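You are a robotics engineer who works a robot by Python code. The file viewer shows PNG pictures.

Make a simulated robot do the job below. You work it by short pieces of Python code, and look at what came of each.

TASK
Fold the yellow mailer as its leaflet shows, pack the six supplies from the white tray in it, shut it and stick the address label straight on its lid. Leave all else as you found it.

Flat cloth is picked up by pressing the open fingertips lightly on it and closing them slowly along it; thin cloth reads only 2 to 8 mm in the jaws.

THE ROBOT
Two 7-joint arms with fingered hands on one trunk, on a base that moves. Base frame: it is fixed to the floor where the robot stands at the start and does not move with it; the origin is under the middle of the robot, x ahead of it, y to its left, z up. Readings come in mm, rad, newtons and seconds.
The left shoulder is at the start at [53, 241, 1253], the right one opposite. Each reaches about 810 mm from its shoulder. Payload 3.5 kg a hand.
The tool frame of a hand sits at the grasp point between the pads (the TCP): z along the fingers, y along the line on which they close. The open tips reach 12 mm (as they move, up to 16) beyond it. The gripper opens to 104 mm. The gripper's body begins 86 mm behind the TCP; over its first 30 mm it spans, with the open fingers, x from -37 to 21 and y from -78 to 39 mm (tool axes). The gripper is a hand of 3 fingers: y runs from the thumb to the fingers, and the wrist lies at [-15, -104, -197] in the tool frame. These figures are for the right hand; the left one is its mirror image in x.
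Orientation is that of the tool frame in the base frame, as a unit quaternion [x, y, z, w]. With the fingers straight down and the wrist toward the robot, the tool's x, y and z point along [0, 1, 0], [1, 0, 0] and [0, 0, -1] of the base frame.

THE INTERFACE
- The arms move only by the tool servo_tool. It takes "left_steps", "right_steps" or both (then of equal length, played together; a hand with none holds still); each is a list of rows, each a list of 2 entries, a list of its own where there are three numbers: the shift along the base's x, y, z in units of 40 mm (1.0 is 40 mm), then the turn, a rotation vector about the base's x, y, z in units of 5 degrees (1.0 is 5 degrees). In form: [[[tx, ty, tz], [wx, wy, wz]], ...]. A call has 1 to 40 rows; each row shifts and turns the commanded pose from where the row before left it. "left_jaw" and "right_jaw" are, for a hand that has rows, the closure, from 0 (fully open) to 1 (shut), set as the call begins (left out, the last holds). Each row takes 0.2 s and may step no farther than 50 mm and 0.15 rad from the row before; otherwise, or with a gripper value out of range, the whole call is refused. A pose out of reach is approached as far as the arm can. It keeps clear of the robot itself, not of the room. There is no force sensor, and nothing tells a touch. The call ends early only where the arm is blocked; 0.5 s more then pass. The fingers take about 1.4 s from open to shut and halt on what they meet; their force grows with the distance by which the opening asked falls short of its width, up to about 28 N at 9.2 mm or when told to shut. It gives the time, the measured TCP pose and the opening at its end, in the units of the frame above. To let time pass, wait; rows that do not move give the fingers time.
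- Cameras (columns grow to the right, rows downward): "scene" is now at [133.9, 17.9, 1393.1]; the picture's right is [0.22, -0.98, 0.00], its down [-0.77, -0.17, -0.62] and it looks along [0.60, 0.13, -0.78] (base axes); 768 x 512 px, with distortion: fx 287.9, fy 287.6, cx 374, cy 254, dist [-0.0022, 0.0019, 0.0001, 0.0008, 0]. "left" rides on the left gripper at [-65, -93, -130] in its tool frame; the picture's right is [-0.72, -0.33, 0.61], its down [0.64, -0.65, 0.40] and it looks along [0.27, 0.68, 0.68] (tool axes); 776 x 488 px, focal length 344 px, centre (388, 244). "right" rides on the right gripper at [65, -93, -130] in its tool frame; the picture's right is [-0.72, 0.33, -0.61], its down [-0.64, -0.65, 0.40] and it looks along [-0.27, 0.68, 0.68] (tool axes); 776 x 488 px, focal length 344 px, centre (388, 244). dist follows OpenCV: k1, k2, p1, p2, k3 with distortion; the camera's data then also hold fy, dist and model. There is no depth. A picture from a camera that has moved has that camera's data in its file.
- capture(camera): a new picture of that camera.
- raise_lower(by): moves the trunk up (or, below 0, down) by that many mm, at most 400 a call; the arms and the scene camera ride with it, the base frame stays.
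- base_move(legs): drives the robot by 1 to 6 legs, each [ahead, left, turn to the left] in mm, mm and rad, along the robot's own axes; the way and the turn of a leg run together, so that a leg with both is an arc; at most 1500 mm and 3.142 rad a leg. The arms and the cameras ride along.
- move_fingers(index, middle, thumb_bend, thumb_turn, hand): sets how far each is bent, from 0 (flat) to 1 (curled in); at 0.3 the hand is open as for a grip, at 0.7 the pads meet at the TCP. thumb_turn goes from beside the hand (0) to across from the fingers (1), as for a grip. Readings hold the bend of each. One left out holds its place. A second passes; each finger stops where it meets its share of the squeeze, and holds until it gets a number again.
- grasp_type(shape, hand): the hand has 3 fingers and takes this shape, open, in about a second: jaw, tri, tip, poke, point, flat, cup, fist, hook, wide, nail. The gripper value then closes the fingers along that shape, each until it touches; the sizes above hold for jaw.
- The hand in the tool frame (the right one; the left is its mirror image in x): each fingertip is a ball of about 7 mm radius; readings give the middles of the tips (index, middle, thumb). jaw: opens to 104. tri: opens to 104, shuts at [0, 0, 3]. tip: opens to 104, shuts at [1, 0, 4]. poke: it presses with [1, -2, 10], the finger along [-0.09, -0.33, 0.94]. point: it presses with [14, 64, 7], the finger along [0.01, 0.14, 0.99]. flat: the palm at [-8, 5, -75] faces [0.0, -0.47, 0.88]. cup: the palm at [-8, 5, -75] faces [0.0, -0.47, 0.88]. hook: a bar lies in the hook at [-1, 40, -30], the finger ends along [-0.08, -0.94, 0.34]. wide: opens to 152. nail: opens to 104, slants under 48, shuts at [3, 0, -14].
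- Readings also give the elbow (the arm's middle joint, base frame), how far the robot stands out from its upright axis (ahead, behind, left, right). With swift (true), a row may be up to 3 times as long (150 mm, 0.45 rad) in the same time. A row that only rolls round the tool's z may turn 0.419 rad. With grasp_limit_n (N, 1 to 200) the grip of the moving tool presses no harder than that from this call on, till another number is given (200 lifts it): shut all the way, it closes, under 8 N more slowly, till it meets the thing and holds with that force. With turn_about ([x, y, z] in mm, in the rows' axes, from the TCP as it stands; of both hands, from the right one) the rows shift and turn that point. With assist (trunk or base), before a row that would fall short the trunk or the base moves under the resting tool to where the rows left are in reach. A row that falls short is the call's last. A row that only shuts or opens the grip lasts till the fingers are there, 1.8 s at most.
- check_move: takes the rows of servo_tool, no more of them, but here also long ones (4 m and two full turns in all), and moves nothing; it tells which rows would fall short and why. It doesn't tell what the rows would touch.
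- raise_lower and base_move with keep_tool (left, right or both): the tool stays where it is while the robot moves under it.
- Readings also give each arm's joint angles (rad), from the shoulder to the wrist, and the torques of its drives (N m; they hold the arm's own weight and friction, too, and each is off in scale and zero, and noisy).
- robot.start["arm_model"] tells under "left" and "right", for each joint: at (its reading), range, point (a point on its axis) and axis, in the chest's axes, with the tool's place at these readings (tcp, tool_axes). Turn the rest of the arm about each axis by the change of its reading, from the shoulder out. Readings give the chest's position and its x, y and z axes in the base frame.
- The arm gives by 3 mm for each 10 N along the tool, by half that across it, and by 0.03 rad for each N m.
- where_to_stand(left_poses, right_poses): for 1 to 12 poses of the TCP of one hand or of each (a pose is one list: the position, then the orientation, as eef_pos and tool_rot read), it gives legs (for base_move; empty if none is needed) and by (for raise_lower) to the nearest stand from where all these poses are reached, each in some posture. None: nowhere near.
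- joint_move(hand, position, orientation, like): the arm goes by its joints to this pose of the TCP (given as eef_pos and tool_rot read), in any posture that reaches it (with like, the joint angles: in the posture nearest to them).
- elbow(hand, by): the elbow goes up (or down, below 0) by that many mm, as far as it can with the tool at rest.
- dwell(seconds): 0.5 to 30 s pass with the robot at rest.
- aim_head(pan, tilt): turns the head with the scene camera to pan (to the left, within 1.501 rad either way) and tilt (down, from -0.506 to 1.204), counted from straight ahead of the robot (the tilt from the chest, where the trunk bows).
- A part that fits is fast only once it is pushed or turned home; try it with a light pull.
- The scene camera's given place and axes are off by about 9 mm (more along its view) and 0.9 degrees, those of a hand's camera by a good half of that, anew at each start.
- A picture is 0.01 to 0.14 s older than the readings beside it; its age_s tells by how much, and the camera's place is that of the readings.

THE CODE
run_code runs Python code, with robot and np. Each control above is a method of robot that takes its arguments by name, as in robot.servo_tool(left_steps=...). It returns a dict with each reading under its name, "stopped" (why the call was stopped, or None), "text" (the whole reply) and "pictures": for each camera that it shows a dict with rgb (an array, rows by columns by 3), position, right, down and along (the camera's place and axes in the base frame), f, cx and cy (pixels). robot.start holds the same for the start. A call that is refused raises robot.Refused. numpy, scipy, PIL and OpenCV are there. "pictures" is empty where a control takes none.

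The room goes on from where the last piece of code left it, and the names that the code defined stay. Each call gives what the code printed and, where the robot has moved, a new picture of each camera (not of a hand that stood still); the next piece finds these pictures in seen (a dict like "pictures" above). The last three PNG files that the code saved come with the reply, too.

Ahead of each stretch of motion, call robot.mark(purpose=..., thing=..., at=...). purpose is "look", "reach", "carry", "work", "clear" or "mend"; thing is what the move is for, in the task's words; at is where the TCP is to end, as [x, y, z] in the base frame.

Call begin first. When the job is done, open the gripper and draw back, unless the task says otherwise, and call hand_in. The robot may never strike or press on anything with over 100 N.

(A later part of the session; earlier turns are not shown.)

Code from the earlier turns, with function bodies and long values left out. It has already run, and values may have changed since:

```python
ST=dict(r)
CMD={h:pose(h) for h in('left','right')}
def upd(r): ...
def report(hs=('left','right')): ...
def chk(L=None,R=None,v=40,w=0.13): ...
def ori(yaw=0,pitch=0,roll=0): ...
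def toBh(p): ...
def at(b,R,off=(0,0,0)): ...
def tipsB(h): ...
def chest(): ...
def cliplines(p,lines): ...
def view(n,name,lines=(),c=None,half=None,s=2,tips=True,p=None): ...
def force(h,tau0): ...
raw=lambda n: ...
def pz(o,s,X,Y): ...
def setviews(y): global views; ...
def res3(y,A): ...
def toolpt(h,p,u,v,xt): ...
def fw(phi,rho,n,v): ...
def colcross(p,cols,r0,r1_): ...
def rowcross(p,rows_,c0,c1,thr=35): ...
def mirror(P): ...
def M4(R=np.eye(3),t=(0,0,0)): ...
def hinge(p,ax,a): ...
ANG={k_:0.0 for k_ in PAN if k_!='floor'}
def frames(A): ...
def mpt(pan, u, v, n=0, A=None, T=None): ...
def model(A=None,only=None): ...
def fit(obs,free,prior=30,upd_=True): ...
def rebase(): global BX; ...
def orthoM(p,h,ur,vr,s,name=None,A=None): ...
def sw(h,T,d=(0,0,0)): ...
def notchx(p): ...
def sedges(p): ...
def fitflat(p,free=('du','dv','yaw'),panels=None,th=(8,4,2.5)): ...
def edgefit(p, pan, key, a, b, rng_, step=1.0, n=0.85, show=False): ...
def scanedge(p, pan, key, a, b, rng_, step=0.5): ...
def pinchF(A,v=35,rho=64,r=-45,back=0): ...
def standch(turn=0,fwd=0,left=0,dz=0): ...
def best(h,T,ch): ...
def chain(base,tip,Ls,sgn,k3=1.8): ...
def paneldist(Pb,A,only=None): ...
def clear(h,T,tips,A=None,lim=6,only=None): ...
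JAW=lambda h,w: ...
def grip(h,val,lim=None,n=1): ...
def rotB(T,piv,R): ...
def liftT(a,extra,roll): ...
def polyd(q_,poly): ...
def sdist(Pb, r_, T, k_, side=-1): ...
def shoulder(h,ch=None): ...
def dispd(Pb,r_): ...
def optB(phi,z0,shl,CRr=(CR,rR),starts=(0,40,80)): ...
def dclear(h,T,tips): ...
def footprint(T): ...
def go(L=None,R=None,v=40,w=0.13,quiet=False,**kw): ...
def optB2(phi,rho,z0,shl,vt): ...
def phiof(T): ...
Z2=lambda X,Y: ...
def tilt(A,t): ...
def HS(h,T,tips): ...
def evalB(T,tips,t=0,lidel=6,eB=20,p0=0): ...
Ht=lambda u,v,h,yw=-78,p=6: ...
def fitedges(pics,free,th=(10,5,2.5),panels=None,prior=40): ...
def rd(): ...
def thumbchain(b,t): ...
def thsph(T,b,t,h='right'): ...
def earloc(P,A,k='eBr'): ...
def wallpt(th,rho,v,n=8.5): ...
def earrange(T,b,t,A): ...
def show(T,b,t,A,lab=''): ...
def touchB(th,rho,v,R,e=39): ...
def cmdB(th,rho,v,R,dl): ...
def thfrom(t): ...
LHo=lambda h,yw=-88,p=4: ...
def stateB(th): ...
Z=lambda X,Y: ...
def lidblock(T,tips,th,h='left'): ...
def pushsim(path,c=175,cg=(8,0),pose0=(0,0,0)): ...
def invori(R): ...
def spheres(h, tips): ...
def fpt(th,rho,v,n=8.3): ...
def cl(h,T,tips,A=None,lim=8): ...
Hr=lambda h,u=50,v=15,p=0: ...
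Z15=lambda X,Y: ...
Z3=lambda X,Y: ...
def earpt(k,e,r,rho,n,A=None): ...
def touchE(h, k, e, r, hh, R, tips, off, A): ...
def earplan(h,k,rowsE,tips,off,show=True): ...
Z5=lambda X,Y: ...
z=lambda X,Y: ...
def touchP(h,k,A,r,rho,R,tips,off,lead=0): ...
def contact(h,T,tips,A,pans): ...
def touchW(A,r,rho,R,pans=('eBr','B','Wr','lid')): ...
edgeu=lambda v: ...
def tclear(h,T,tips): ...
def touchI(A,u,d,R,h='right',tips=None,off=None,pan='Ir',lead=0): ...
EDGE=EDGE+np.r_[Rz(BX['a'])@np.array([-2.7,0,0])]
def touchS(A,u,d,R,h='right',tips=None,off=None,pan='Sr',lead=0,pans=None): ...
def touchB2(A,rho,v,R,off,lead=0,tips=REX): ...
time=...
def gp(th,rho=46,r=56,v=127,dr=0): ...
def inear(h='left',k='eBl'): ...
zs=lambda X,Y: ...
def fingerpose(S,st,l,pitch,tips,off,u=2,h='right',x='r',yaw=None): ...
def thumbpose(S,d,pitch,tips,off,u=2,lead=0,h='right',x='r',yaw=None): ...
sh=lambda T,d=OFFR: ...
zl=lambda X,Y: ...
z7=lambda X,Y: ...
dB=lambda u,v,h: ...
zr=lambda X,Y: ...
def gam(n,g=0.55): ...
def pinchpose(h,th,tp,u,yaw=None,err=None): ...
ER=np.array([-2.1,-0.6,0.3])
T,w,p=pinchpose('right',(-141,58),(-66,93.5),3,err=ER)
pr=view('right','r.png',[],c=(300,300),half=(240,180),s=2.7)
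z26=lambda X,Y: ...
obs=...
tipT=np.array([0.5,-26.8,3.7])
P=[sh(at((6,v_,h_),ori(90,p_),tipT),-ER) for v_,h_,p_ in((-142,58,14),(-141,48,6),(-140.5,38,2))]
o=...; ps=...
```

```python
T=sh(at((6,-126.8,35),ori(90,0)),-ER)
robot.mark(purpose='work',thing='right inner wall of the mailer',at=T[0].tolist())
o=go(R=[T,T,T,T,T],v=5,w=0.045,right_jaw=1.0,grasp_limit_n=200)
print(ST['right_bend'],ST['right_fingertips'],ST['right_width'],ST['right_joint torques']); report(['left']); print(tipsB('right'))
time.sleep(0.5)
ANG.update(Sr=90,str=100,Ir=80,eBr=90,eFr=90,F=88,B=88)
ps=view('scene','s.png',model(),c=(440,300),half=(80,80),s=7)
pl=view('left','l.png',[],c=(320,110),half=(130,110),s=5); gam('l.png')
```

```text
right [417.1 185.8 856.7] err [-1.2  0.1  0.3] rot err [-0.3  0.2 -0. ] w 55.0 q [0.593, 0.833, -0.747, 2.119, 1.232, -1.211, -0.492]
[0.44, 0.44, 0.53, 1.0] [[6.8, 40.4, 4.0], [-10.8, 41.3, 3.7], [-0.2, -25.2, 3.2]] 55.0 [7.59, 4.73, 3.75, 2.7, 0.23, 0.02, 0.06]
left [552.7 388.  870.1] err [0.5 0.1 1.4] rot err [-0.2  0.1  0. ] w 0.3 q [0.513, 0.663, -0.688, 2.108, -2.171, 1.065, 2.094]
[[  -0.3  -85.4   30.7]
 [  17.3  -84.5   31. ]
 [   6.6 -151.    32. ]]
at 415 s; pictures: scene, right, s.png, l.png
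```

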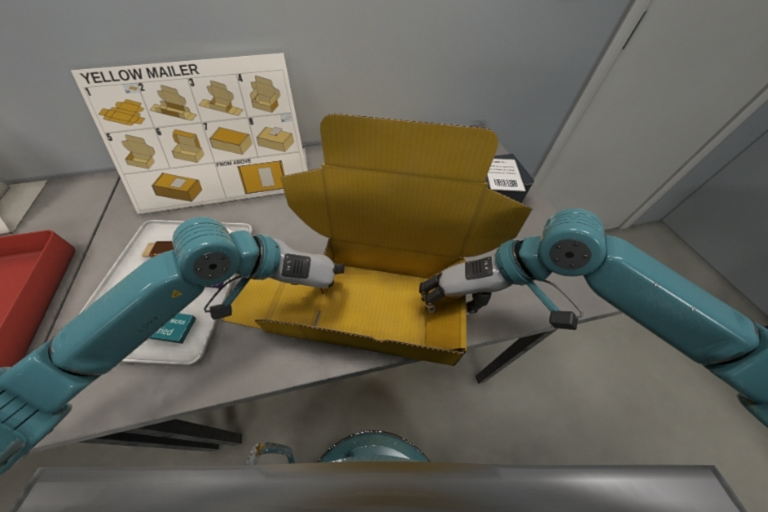

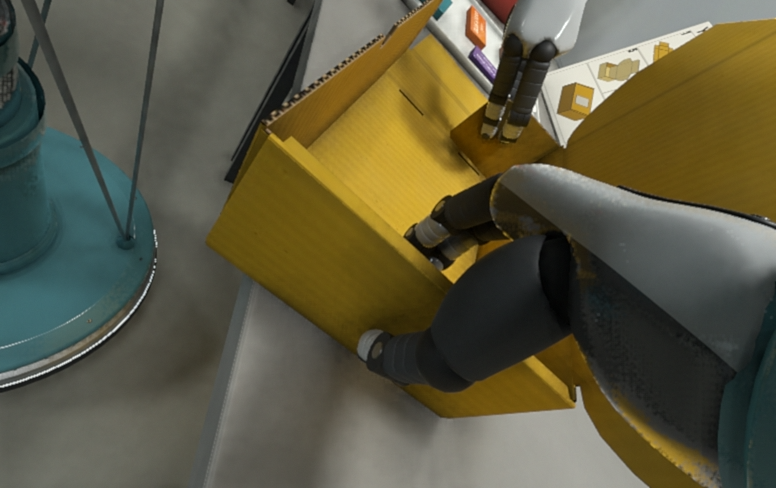

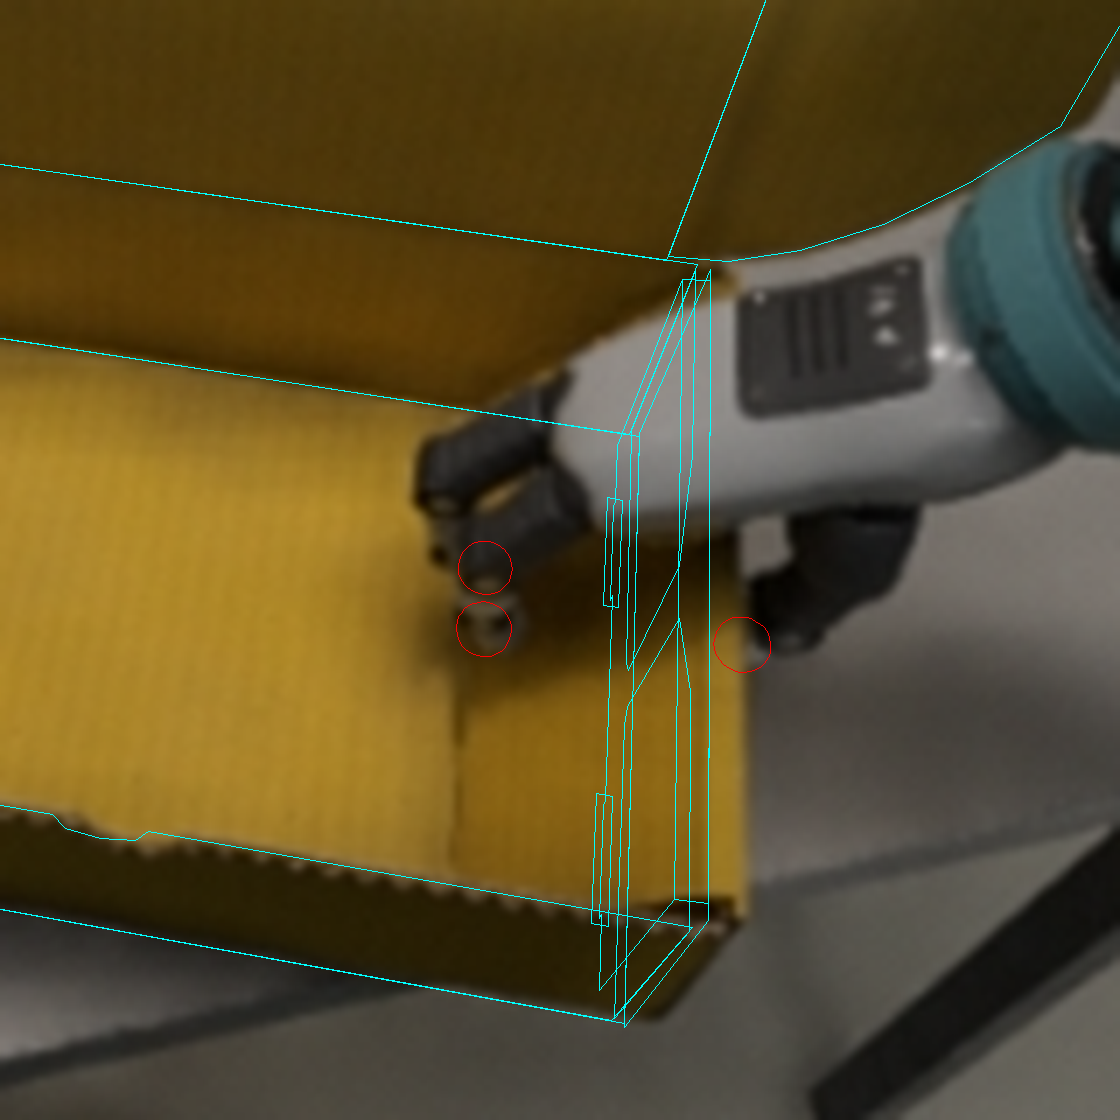

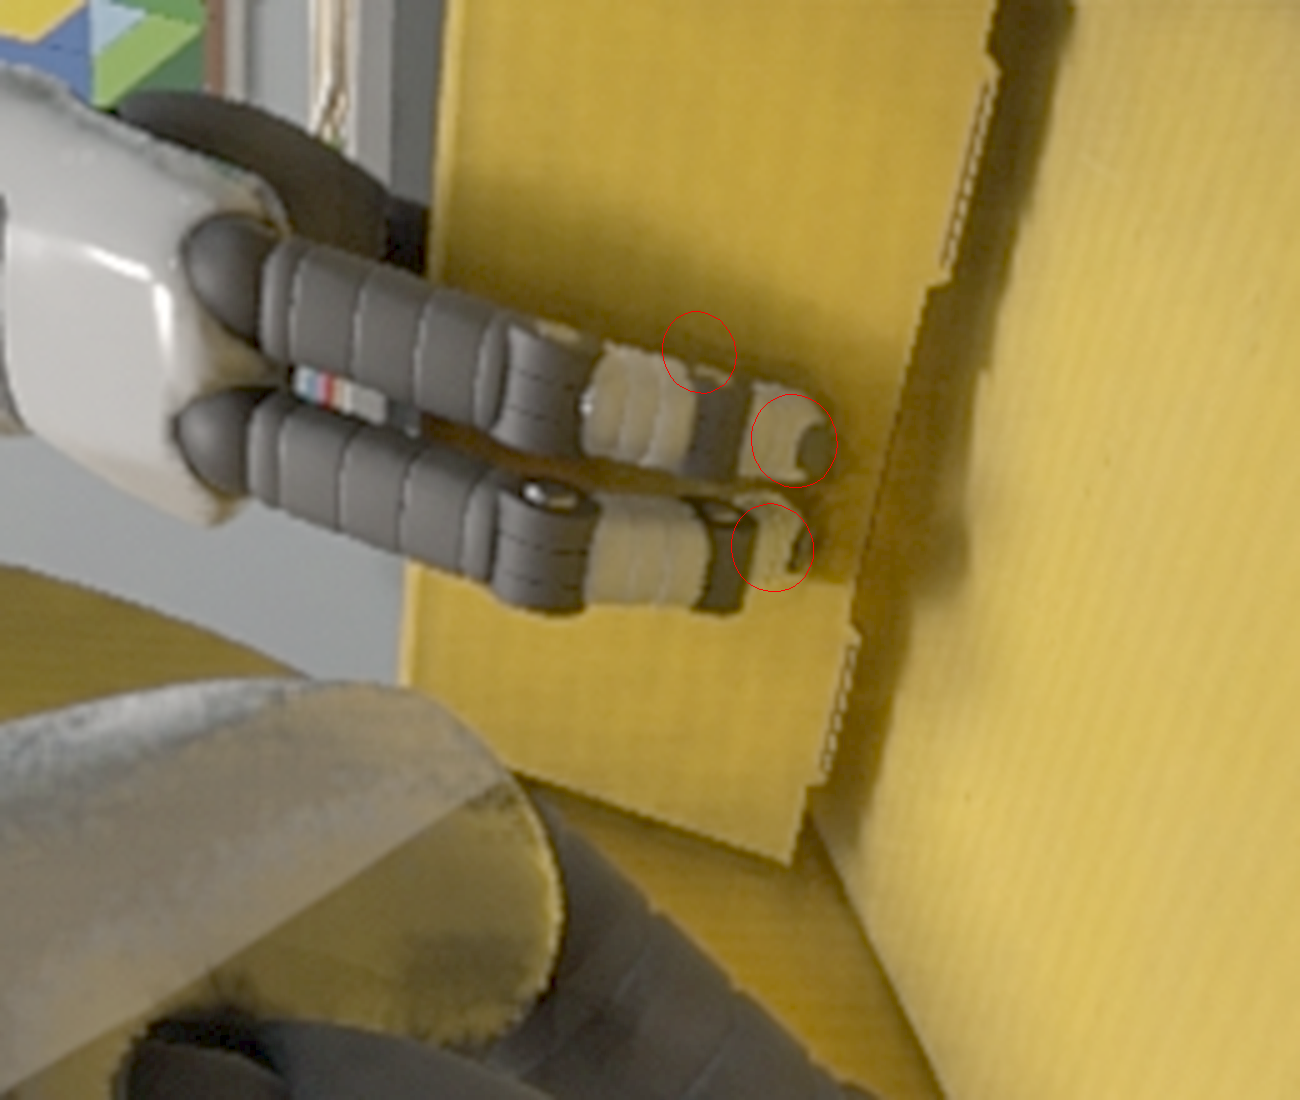

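```python
o=upd(robot.move_fingers(index=0.85,middle=0.85,hand='right'))
print(ST['right_bend'],ST['right_fingertips'],ST['right_width'],ST['right_joint torques']); report(); print(tipsB('right'))
time.sleep(0.5)
ps=view('scene','s.png',[],c=(440,300),half=(80,80),s=7)
pl=view('left','l.png',[],c=(320,110),half=(130,110),s=5); gam('l.png')
```

```text
[0.6, 0.7, 0.58, 1.0] [[5.8, 17.7, 3.8], [-9.4, 12.3, -2.2], [1.5, -24.8, 3.1]] 29.0 [8.07, 4.82, 3.95, 2.57, 0.07, -0.08, 0.12]
left [553.  388.9 869.6] err [0.8 1.  0.9] rot err [-0.2  0.2 -0.1] w 0.3 q [0.515, 0.663, -0.689, 2.107, -2.169, 1.063, 2.093]
right [417.2 186.1 857. ] err [-1.1  0.4  0.6] rot err [-0.3  0.2  0.2] w 29.0 q [0.597, 0.831, -0.749, 2.119, 1.232, -1.213, -0.492]
[[   0.5 -107.8   31.4]
 [  15.7 -113.1   37.4]
 [   5.  -150.3   32.4]]
at 416 s; pictures: scene, right, s.png, l.png
```

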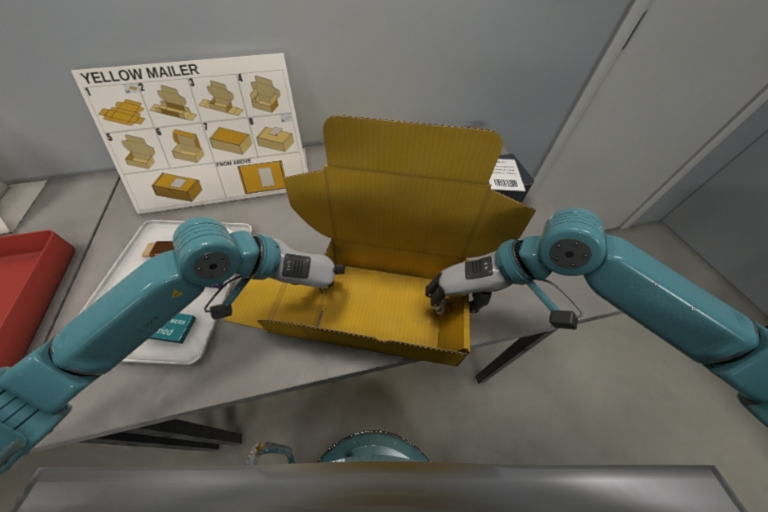

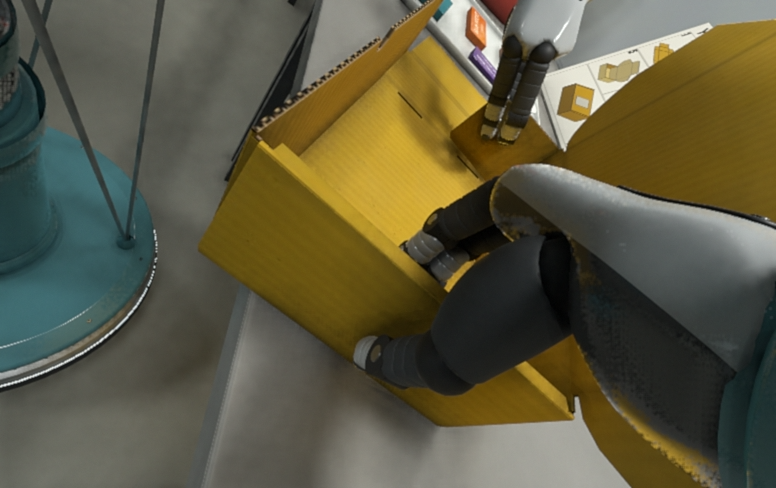

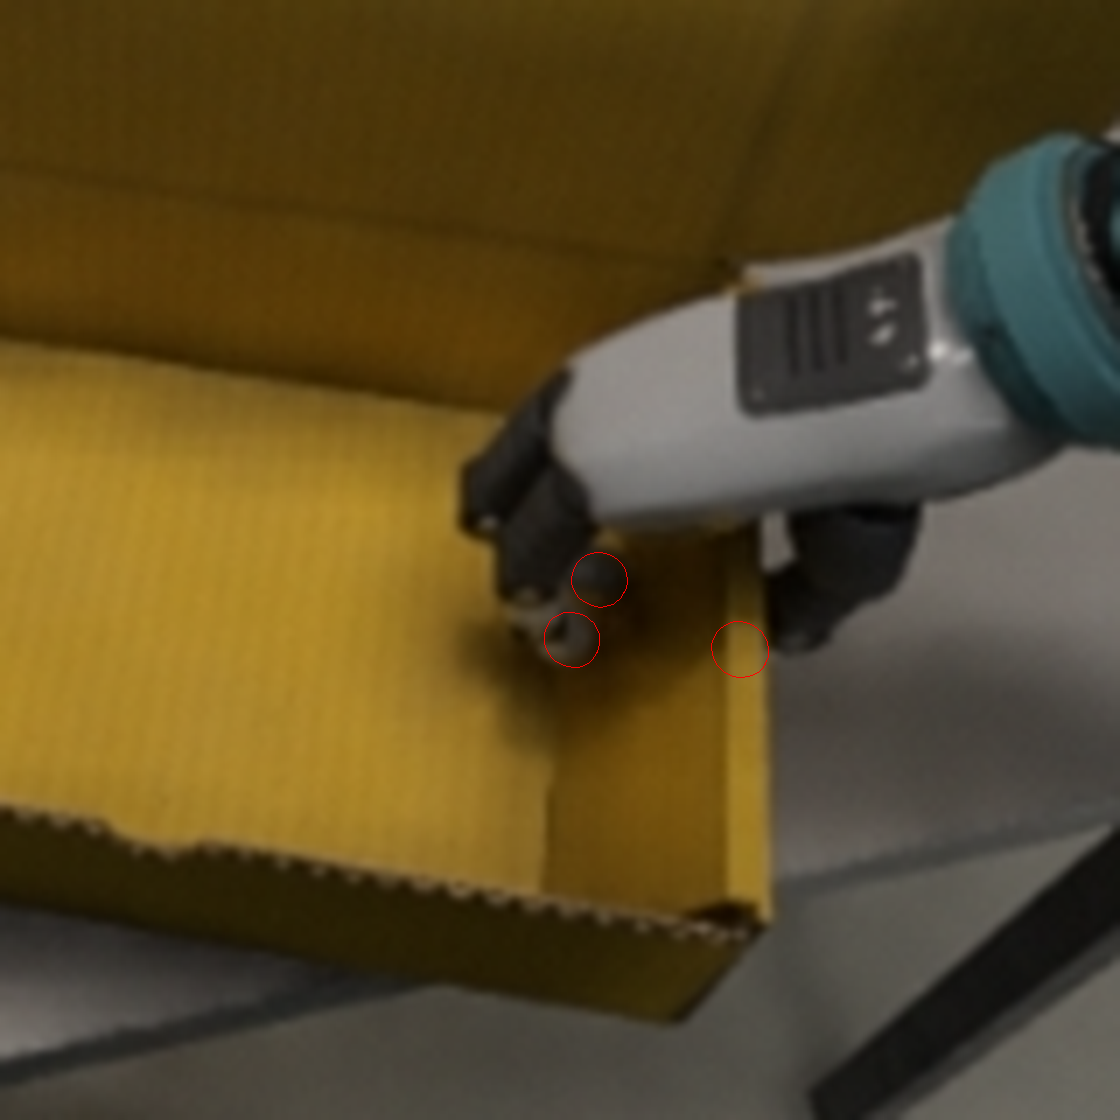

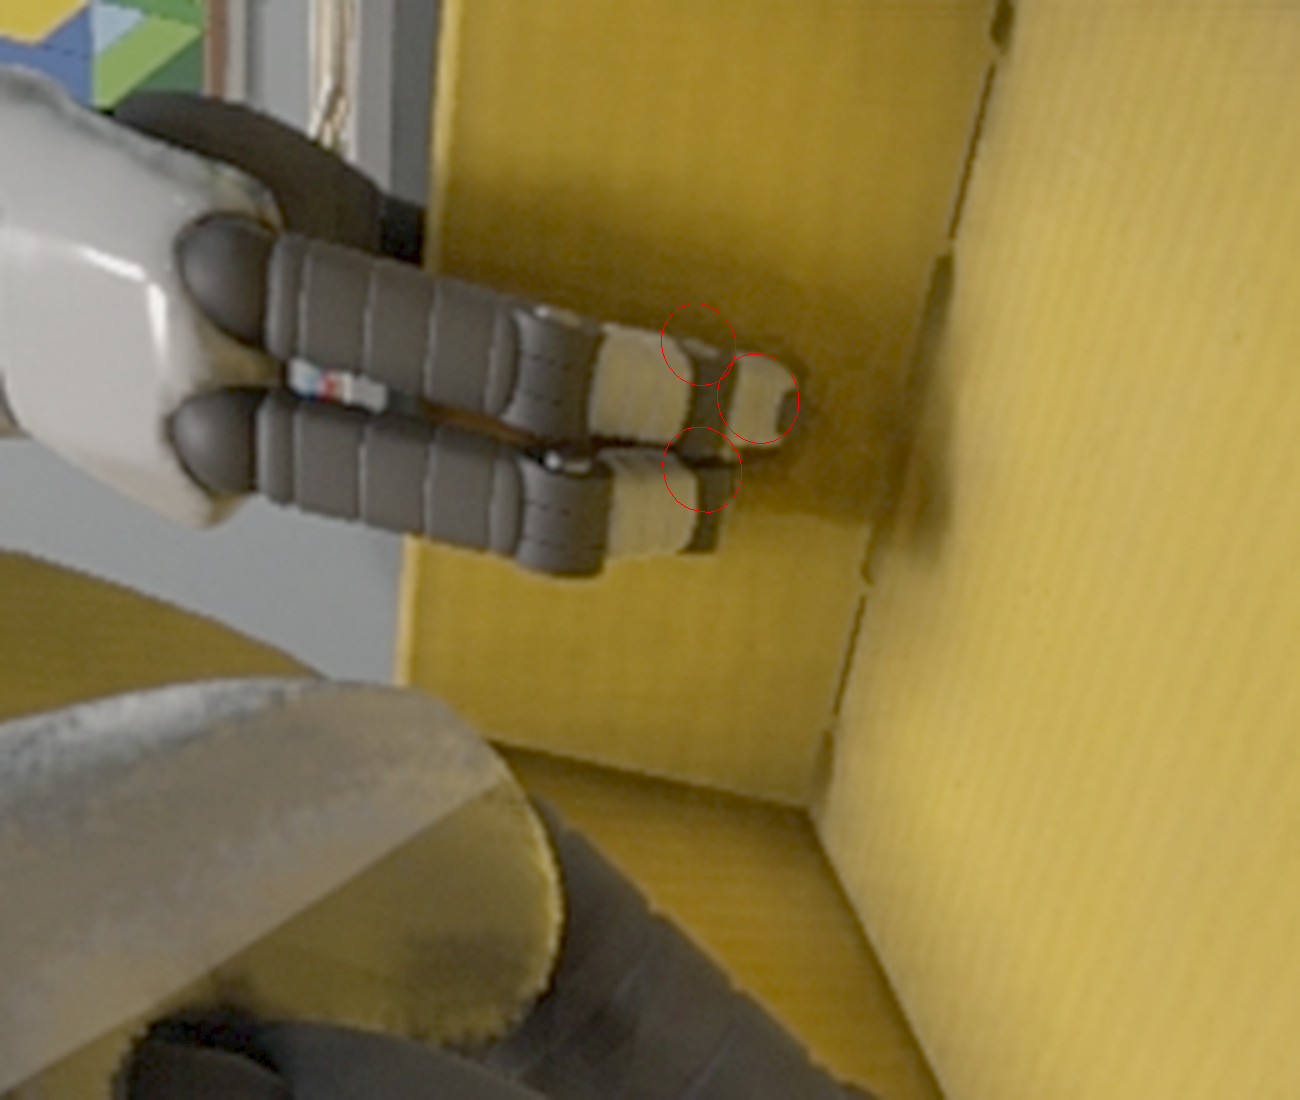

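```python
o=upd(robot.move_fingers(index=0.9,middle=0.9,hand='right'))
print(ST['right_bend'],ST['right_fingertips'],ST['right_width'],ST['right_joint torques']); report(); print(tipsB('right'))
time.sleep(0.5)
ps=view('scene','s.png',[],c=(440,300),half=(80,80),s=7)
pl=view('left','l.png',[],c=(320,110),half=(130,110),s=5); gam('l.png')
```

```text
[0.73, 0.74, 0.56, 1.0] [[7.2, 0.9, -2.0], [-11.9, 3.1, -7.8], [-1.4, -31.6, 4.5]] 18.9 [7.5, 5.39, 3.76, 2.24, 0.06, -0.23, 0.04]
left [552.5 388.7 869.4] err [0.3 0.8 0.7] rot err [-0.3  0.3 -0.2] w 0.3 q [0.515, 0.661, -0.689, 2.107, -2.168, 1.065, 2.093]
right [417.4 186.4 857.9] err [-0.9  0.7  1.5] rot err [-0.4  0.1  0.1] w 18.9 q [0.599, 0.829, -0.749, 2.121, 1.229, -1.216, -0.489]
[[  -0.8 -124.2   38.2]
 [  18.3 -121.9   44. ]
 [   7.9 -156.8   31.9]]
at 418 s; pictures: scene, right, s.png, l.png
```

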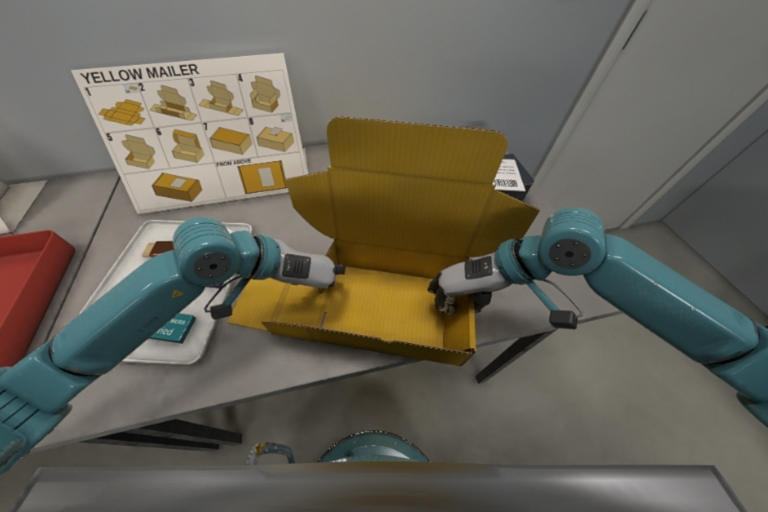

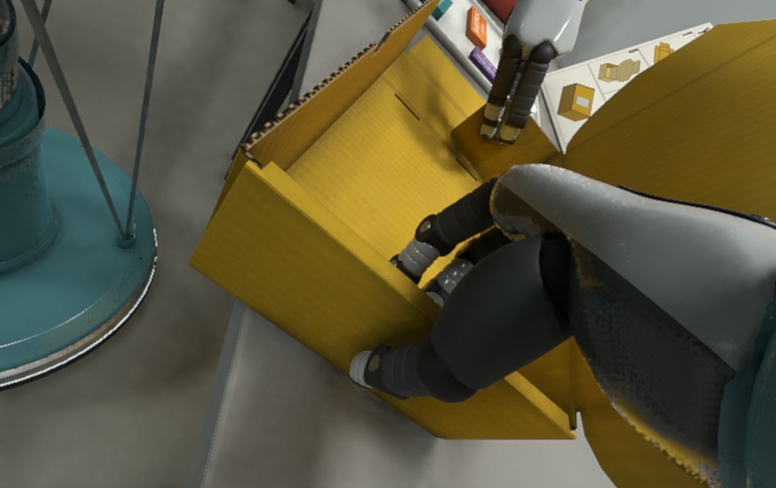

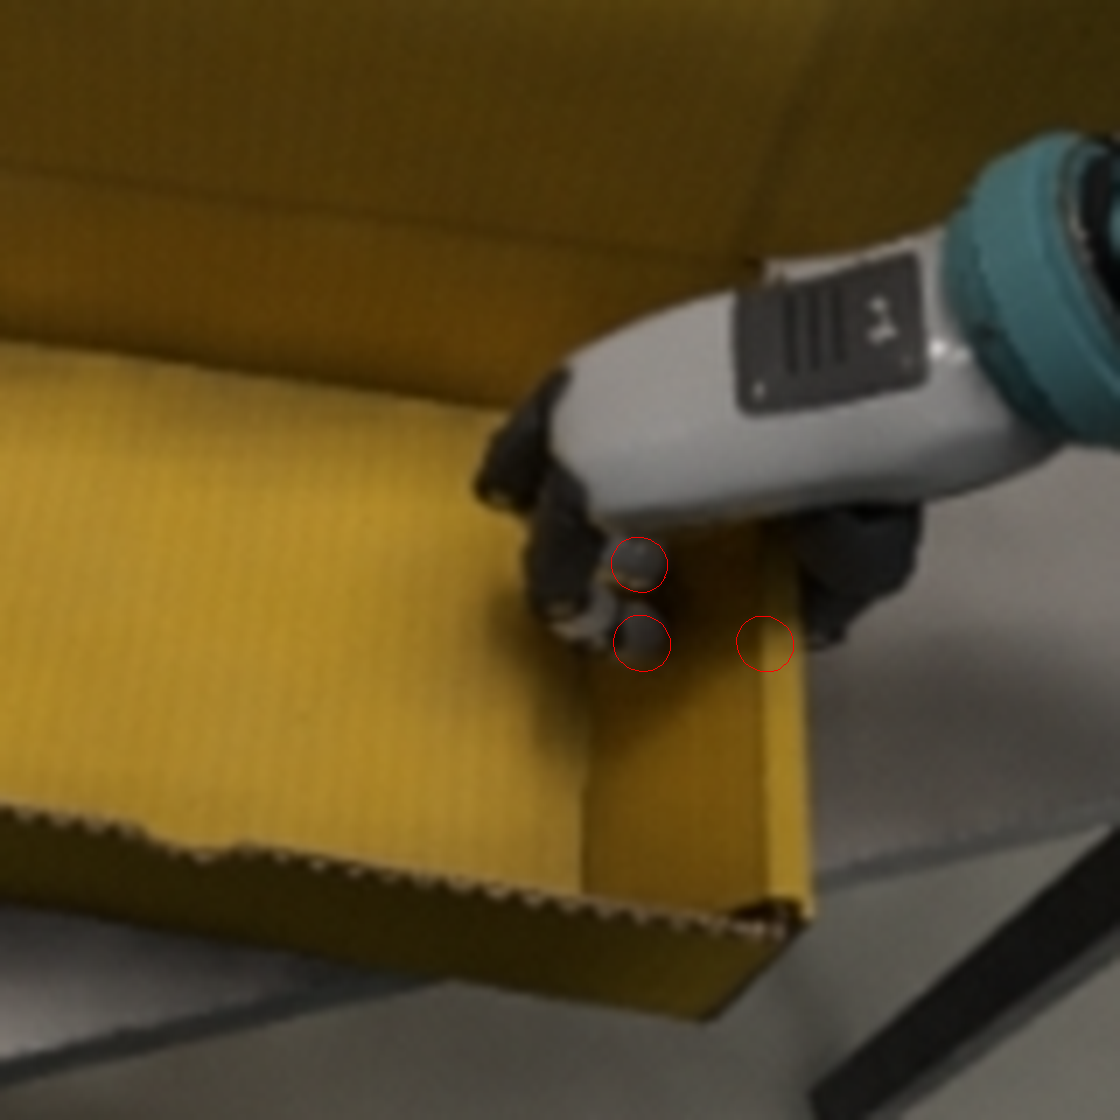

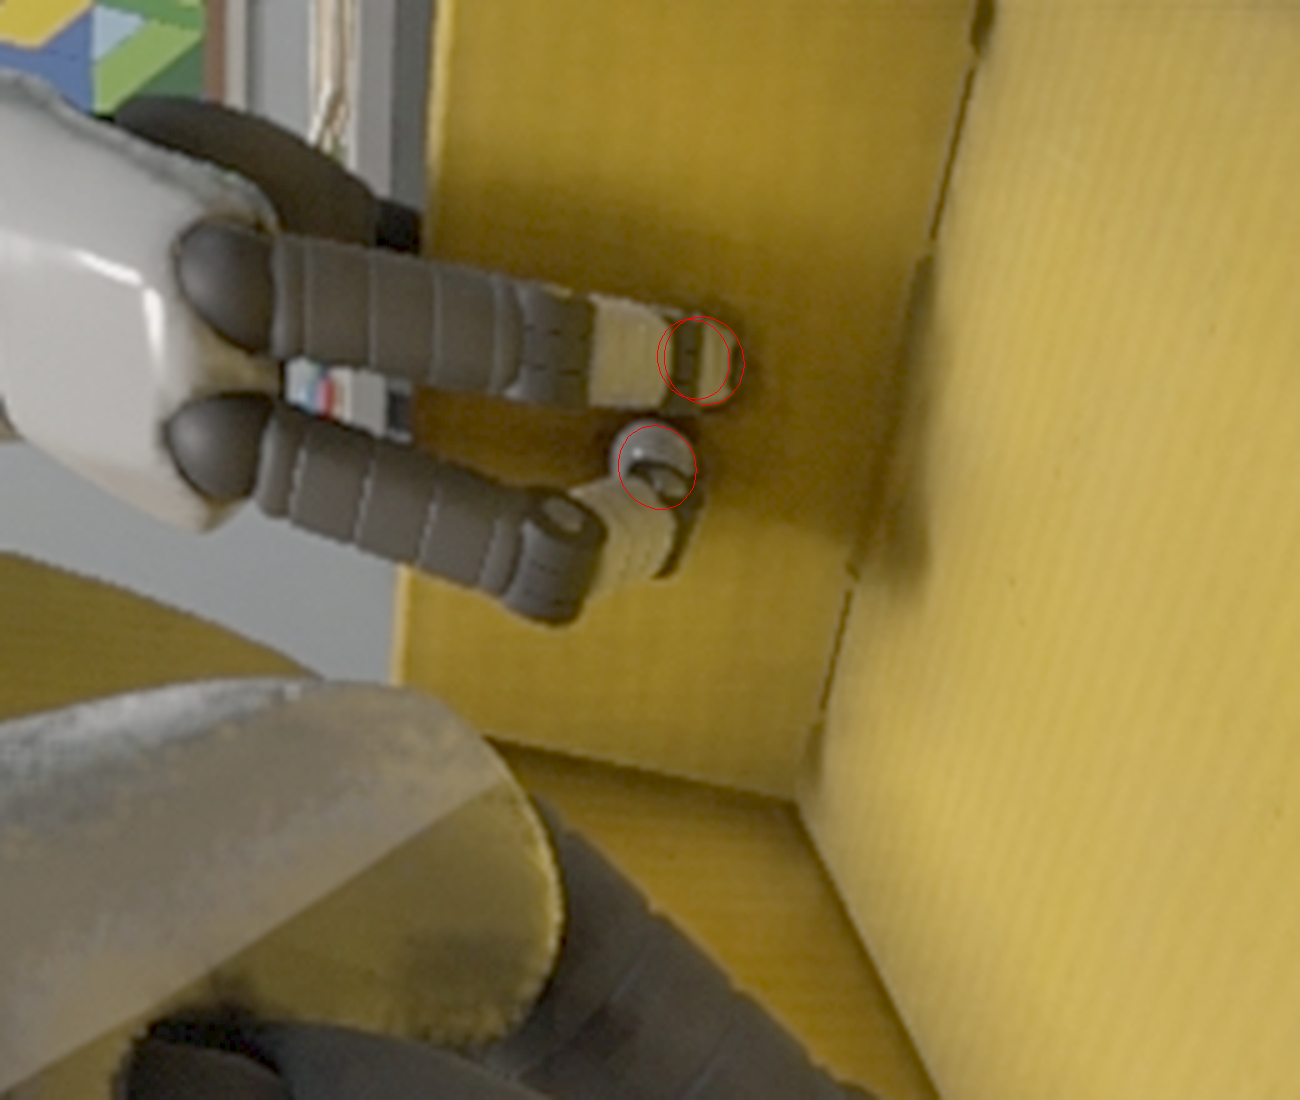

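```python
c=CMD['right']; print(toBh(c[0]))
T=(c[0]+dB(0,0,-16),c[1])
robot.mark(purpose='work',thing='right inner wall of the mailer',at=(T[0]+dB(0,-12,0)).tolist())
o=go(R=[c,c,T],v=6,right_jaw=1-45/104)
print(ST['right_bend'],ST['right_fingertips'],ST['right_width']); print(tipsB('right'))
time.sleep(0.3)
pl=view('left','l.png',[],c=(320,110),half=(130,110),s=5); gam('l.png')
```

```text
[   7.56 -125.27   34.7 ]
right [418.1 184.8 841.3] err [-0.2 -0.9  0.9] rot err [-0.2  0.3 -0. ] w 39.2 q [0.572, 0.824, -0.763, 2.084, 1.215, -1.182, -0.525]
[0.56, 0.53, 0.55, 1.0] [[5.7, 26.0, 4.2], [-10.4, 29.2, 3.8], [0.2, -26.6, 3.4]] 39.2
[[   2.1 -100.2   15.3]
 [  18.2  -97.    15.6]
 [   7.6 -152.8   16.3]]
at 420 s; pictures: scene, right, l.png
```

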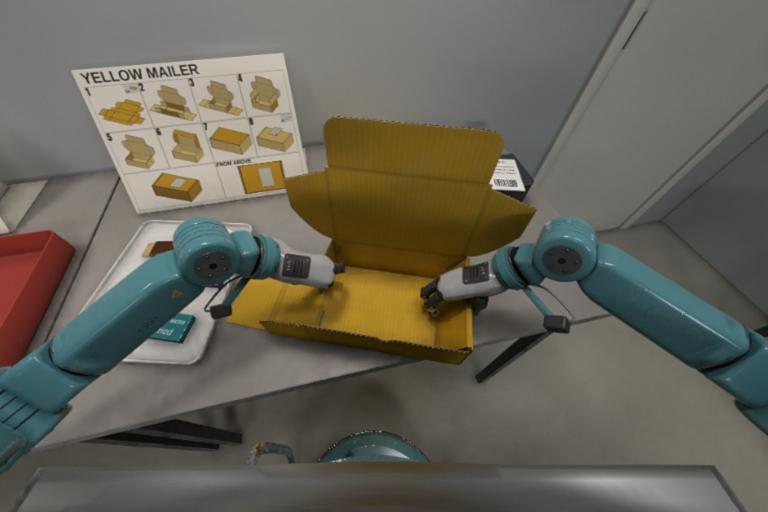

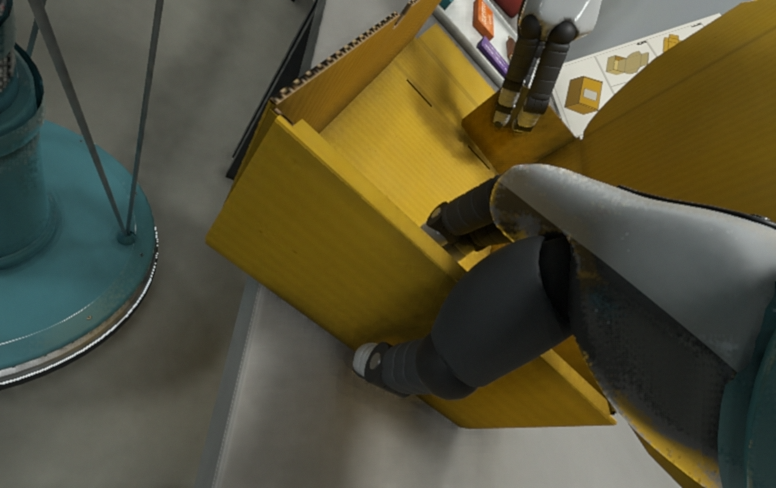

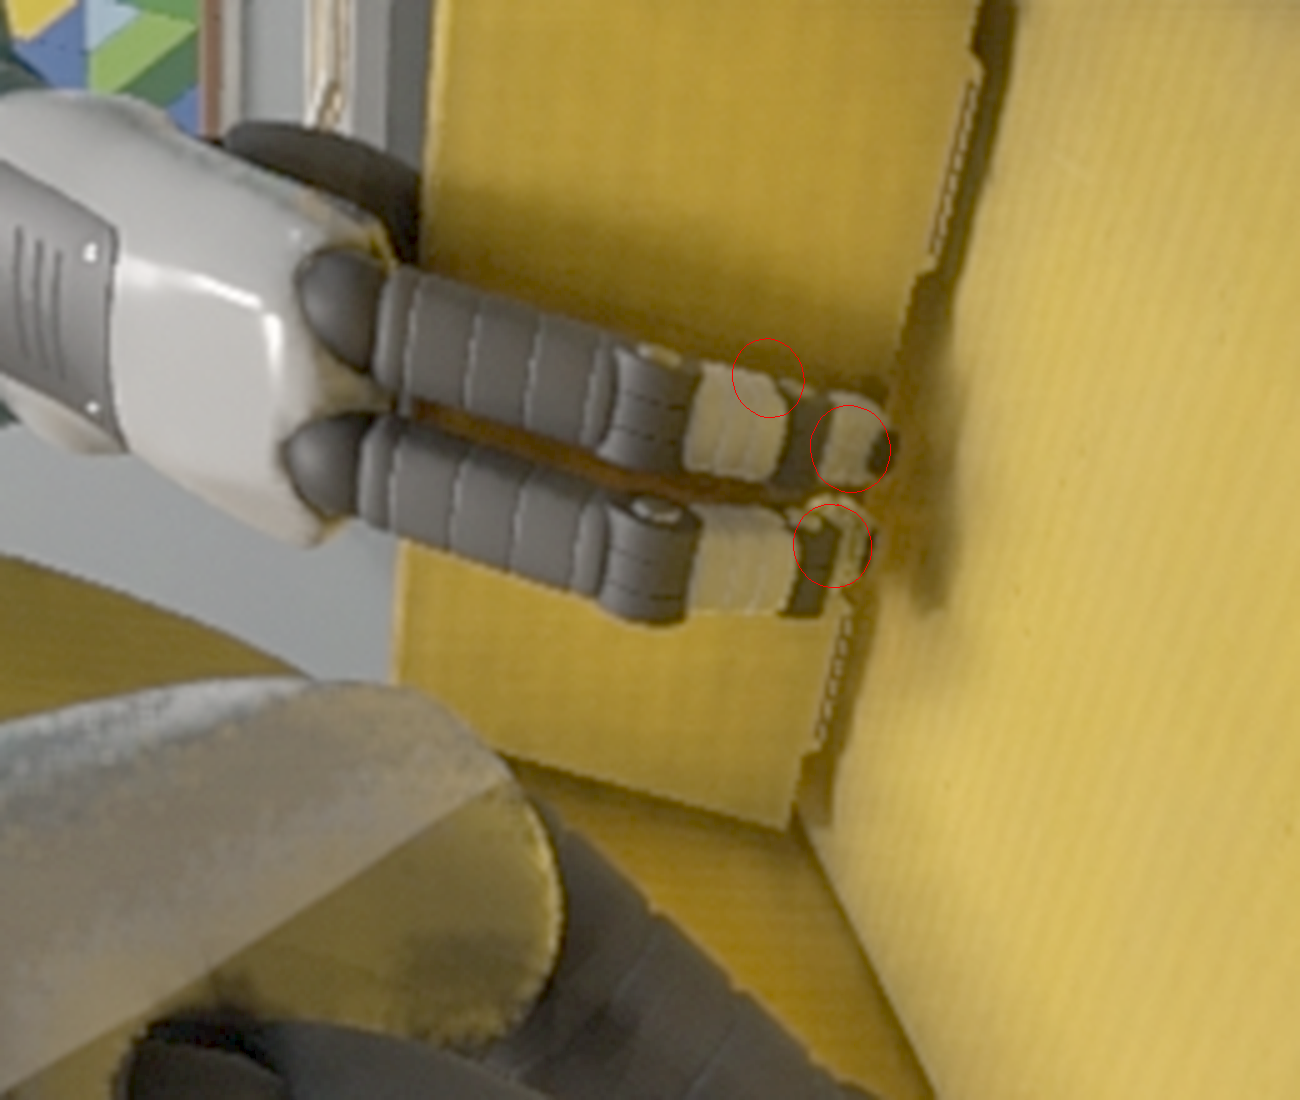

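```python
c=CMD['right']
T1=(c[0]+dB(0,-3,4),c[1]); T2=(c[0]+dB(0,-9,4),c[1])
o=go(R=[T1,T2,T2,T2,T2,T2],v=7,right_jaw=1.0,grasp_limit_n=200)
print(ST['right_bend'],ST['right_fingertips'],ST['right_width']); print(tipsB('right'))
time.sleep(0.5)
pl=view('left','l.png',[],c=(320,110),half=(130,110),s=5); gam('l.png')
```

```text
right [414.  178.  844.5] err [-0.1  0.2  0.1] rot err [-0.3  0.2 -0. ] w 13.7 q [0.562, 0.853, -0.745, 2.1, 1.236, -1.176, -0.534]
[0.69, 0.69, 0.66, 1.0] [[6.9, 9.8, 2.5], [-11.7, 11.8, 0.8], [0.7, -8.9, 1.0]] 13.7
[[   0.5 -124.4   20.2]
 [  19.1 -122.4   21.9]
 [   6.7 -143.    21.9]]
at 422 s; pictures: scene, right, l.png
```

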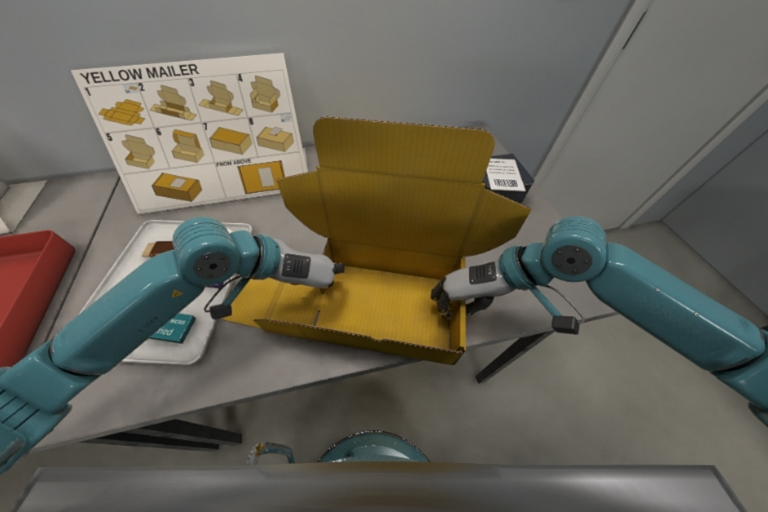

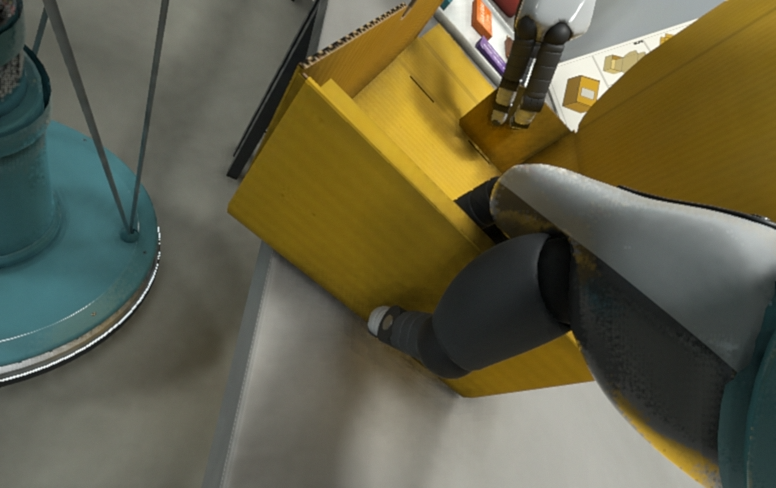

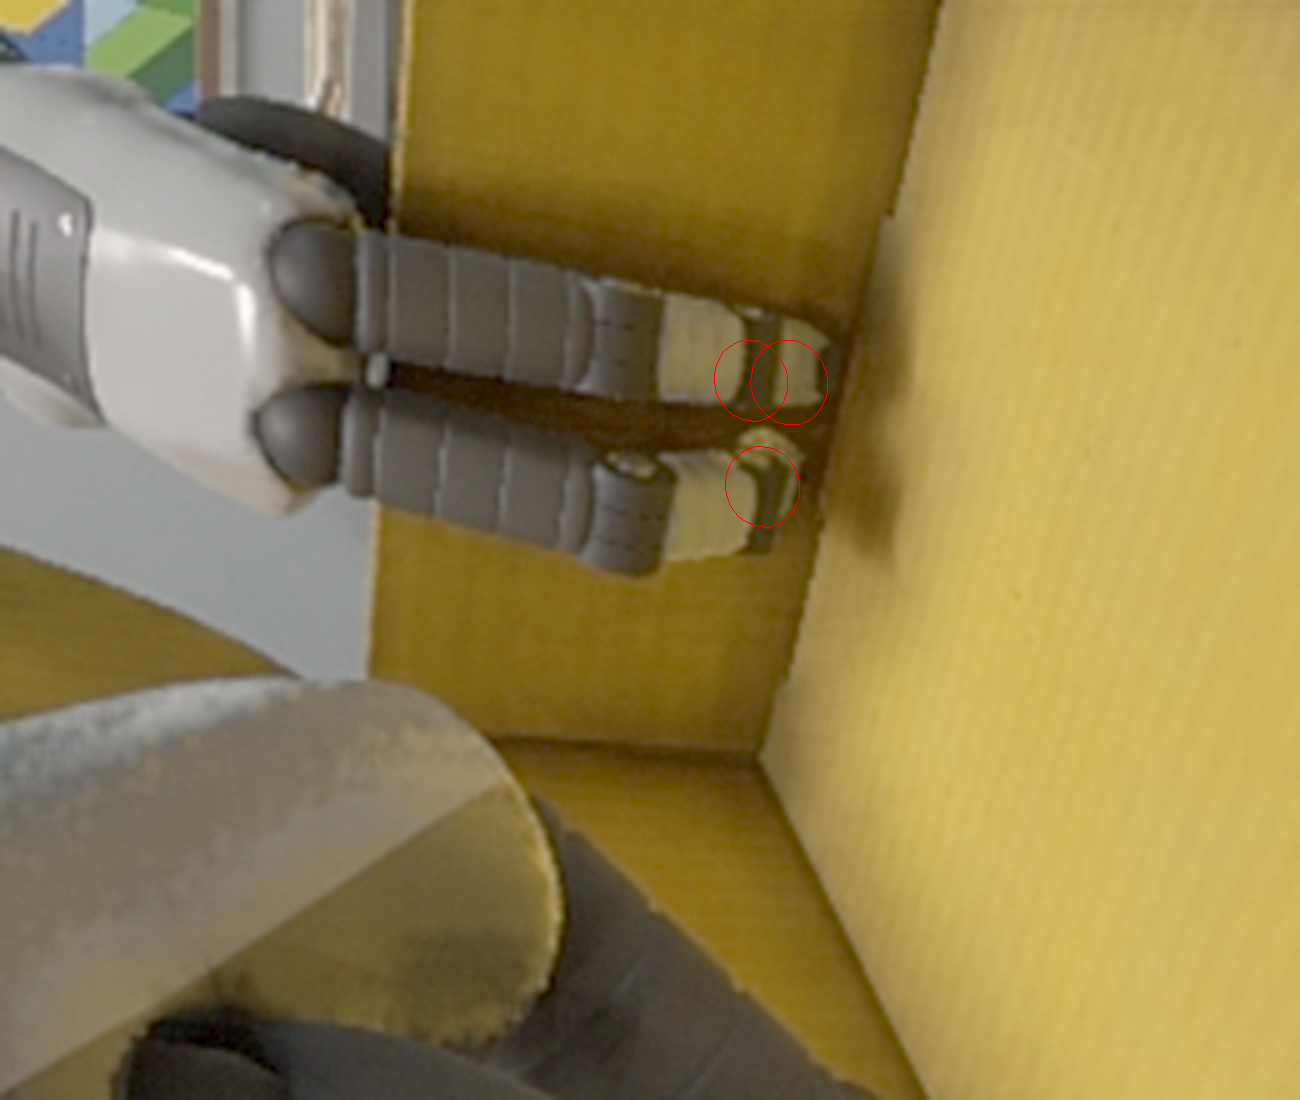

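```python
pl=view('left','l.png',[],c=(360,80),half=(50,80),s=8,tips=False); gam('l.png',0.6)
ps=view('scene','s.png',[],c=(440,310),half=(50,60),s=10,tips=False); gam('s.png',0.7)
pr=view('right','r.png',[],c=(330,140),half=(120,110),s=5,tips=False)
```

```text
at 422 s; pictures: l.png, s.png, r.png
```

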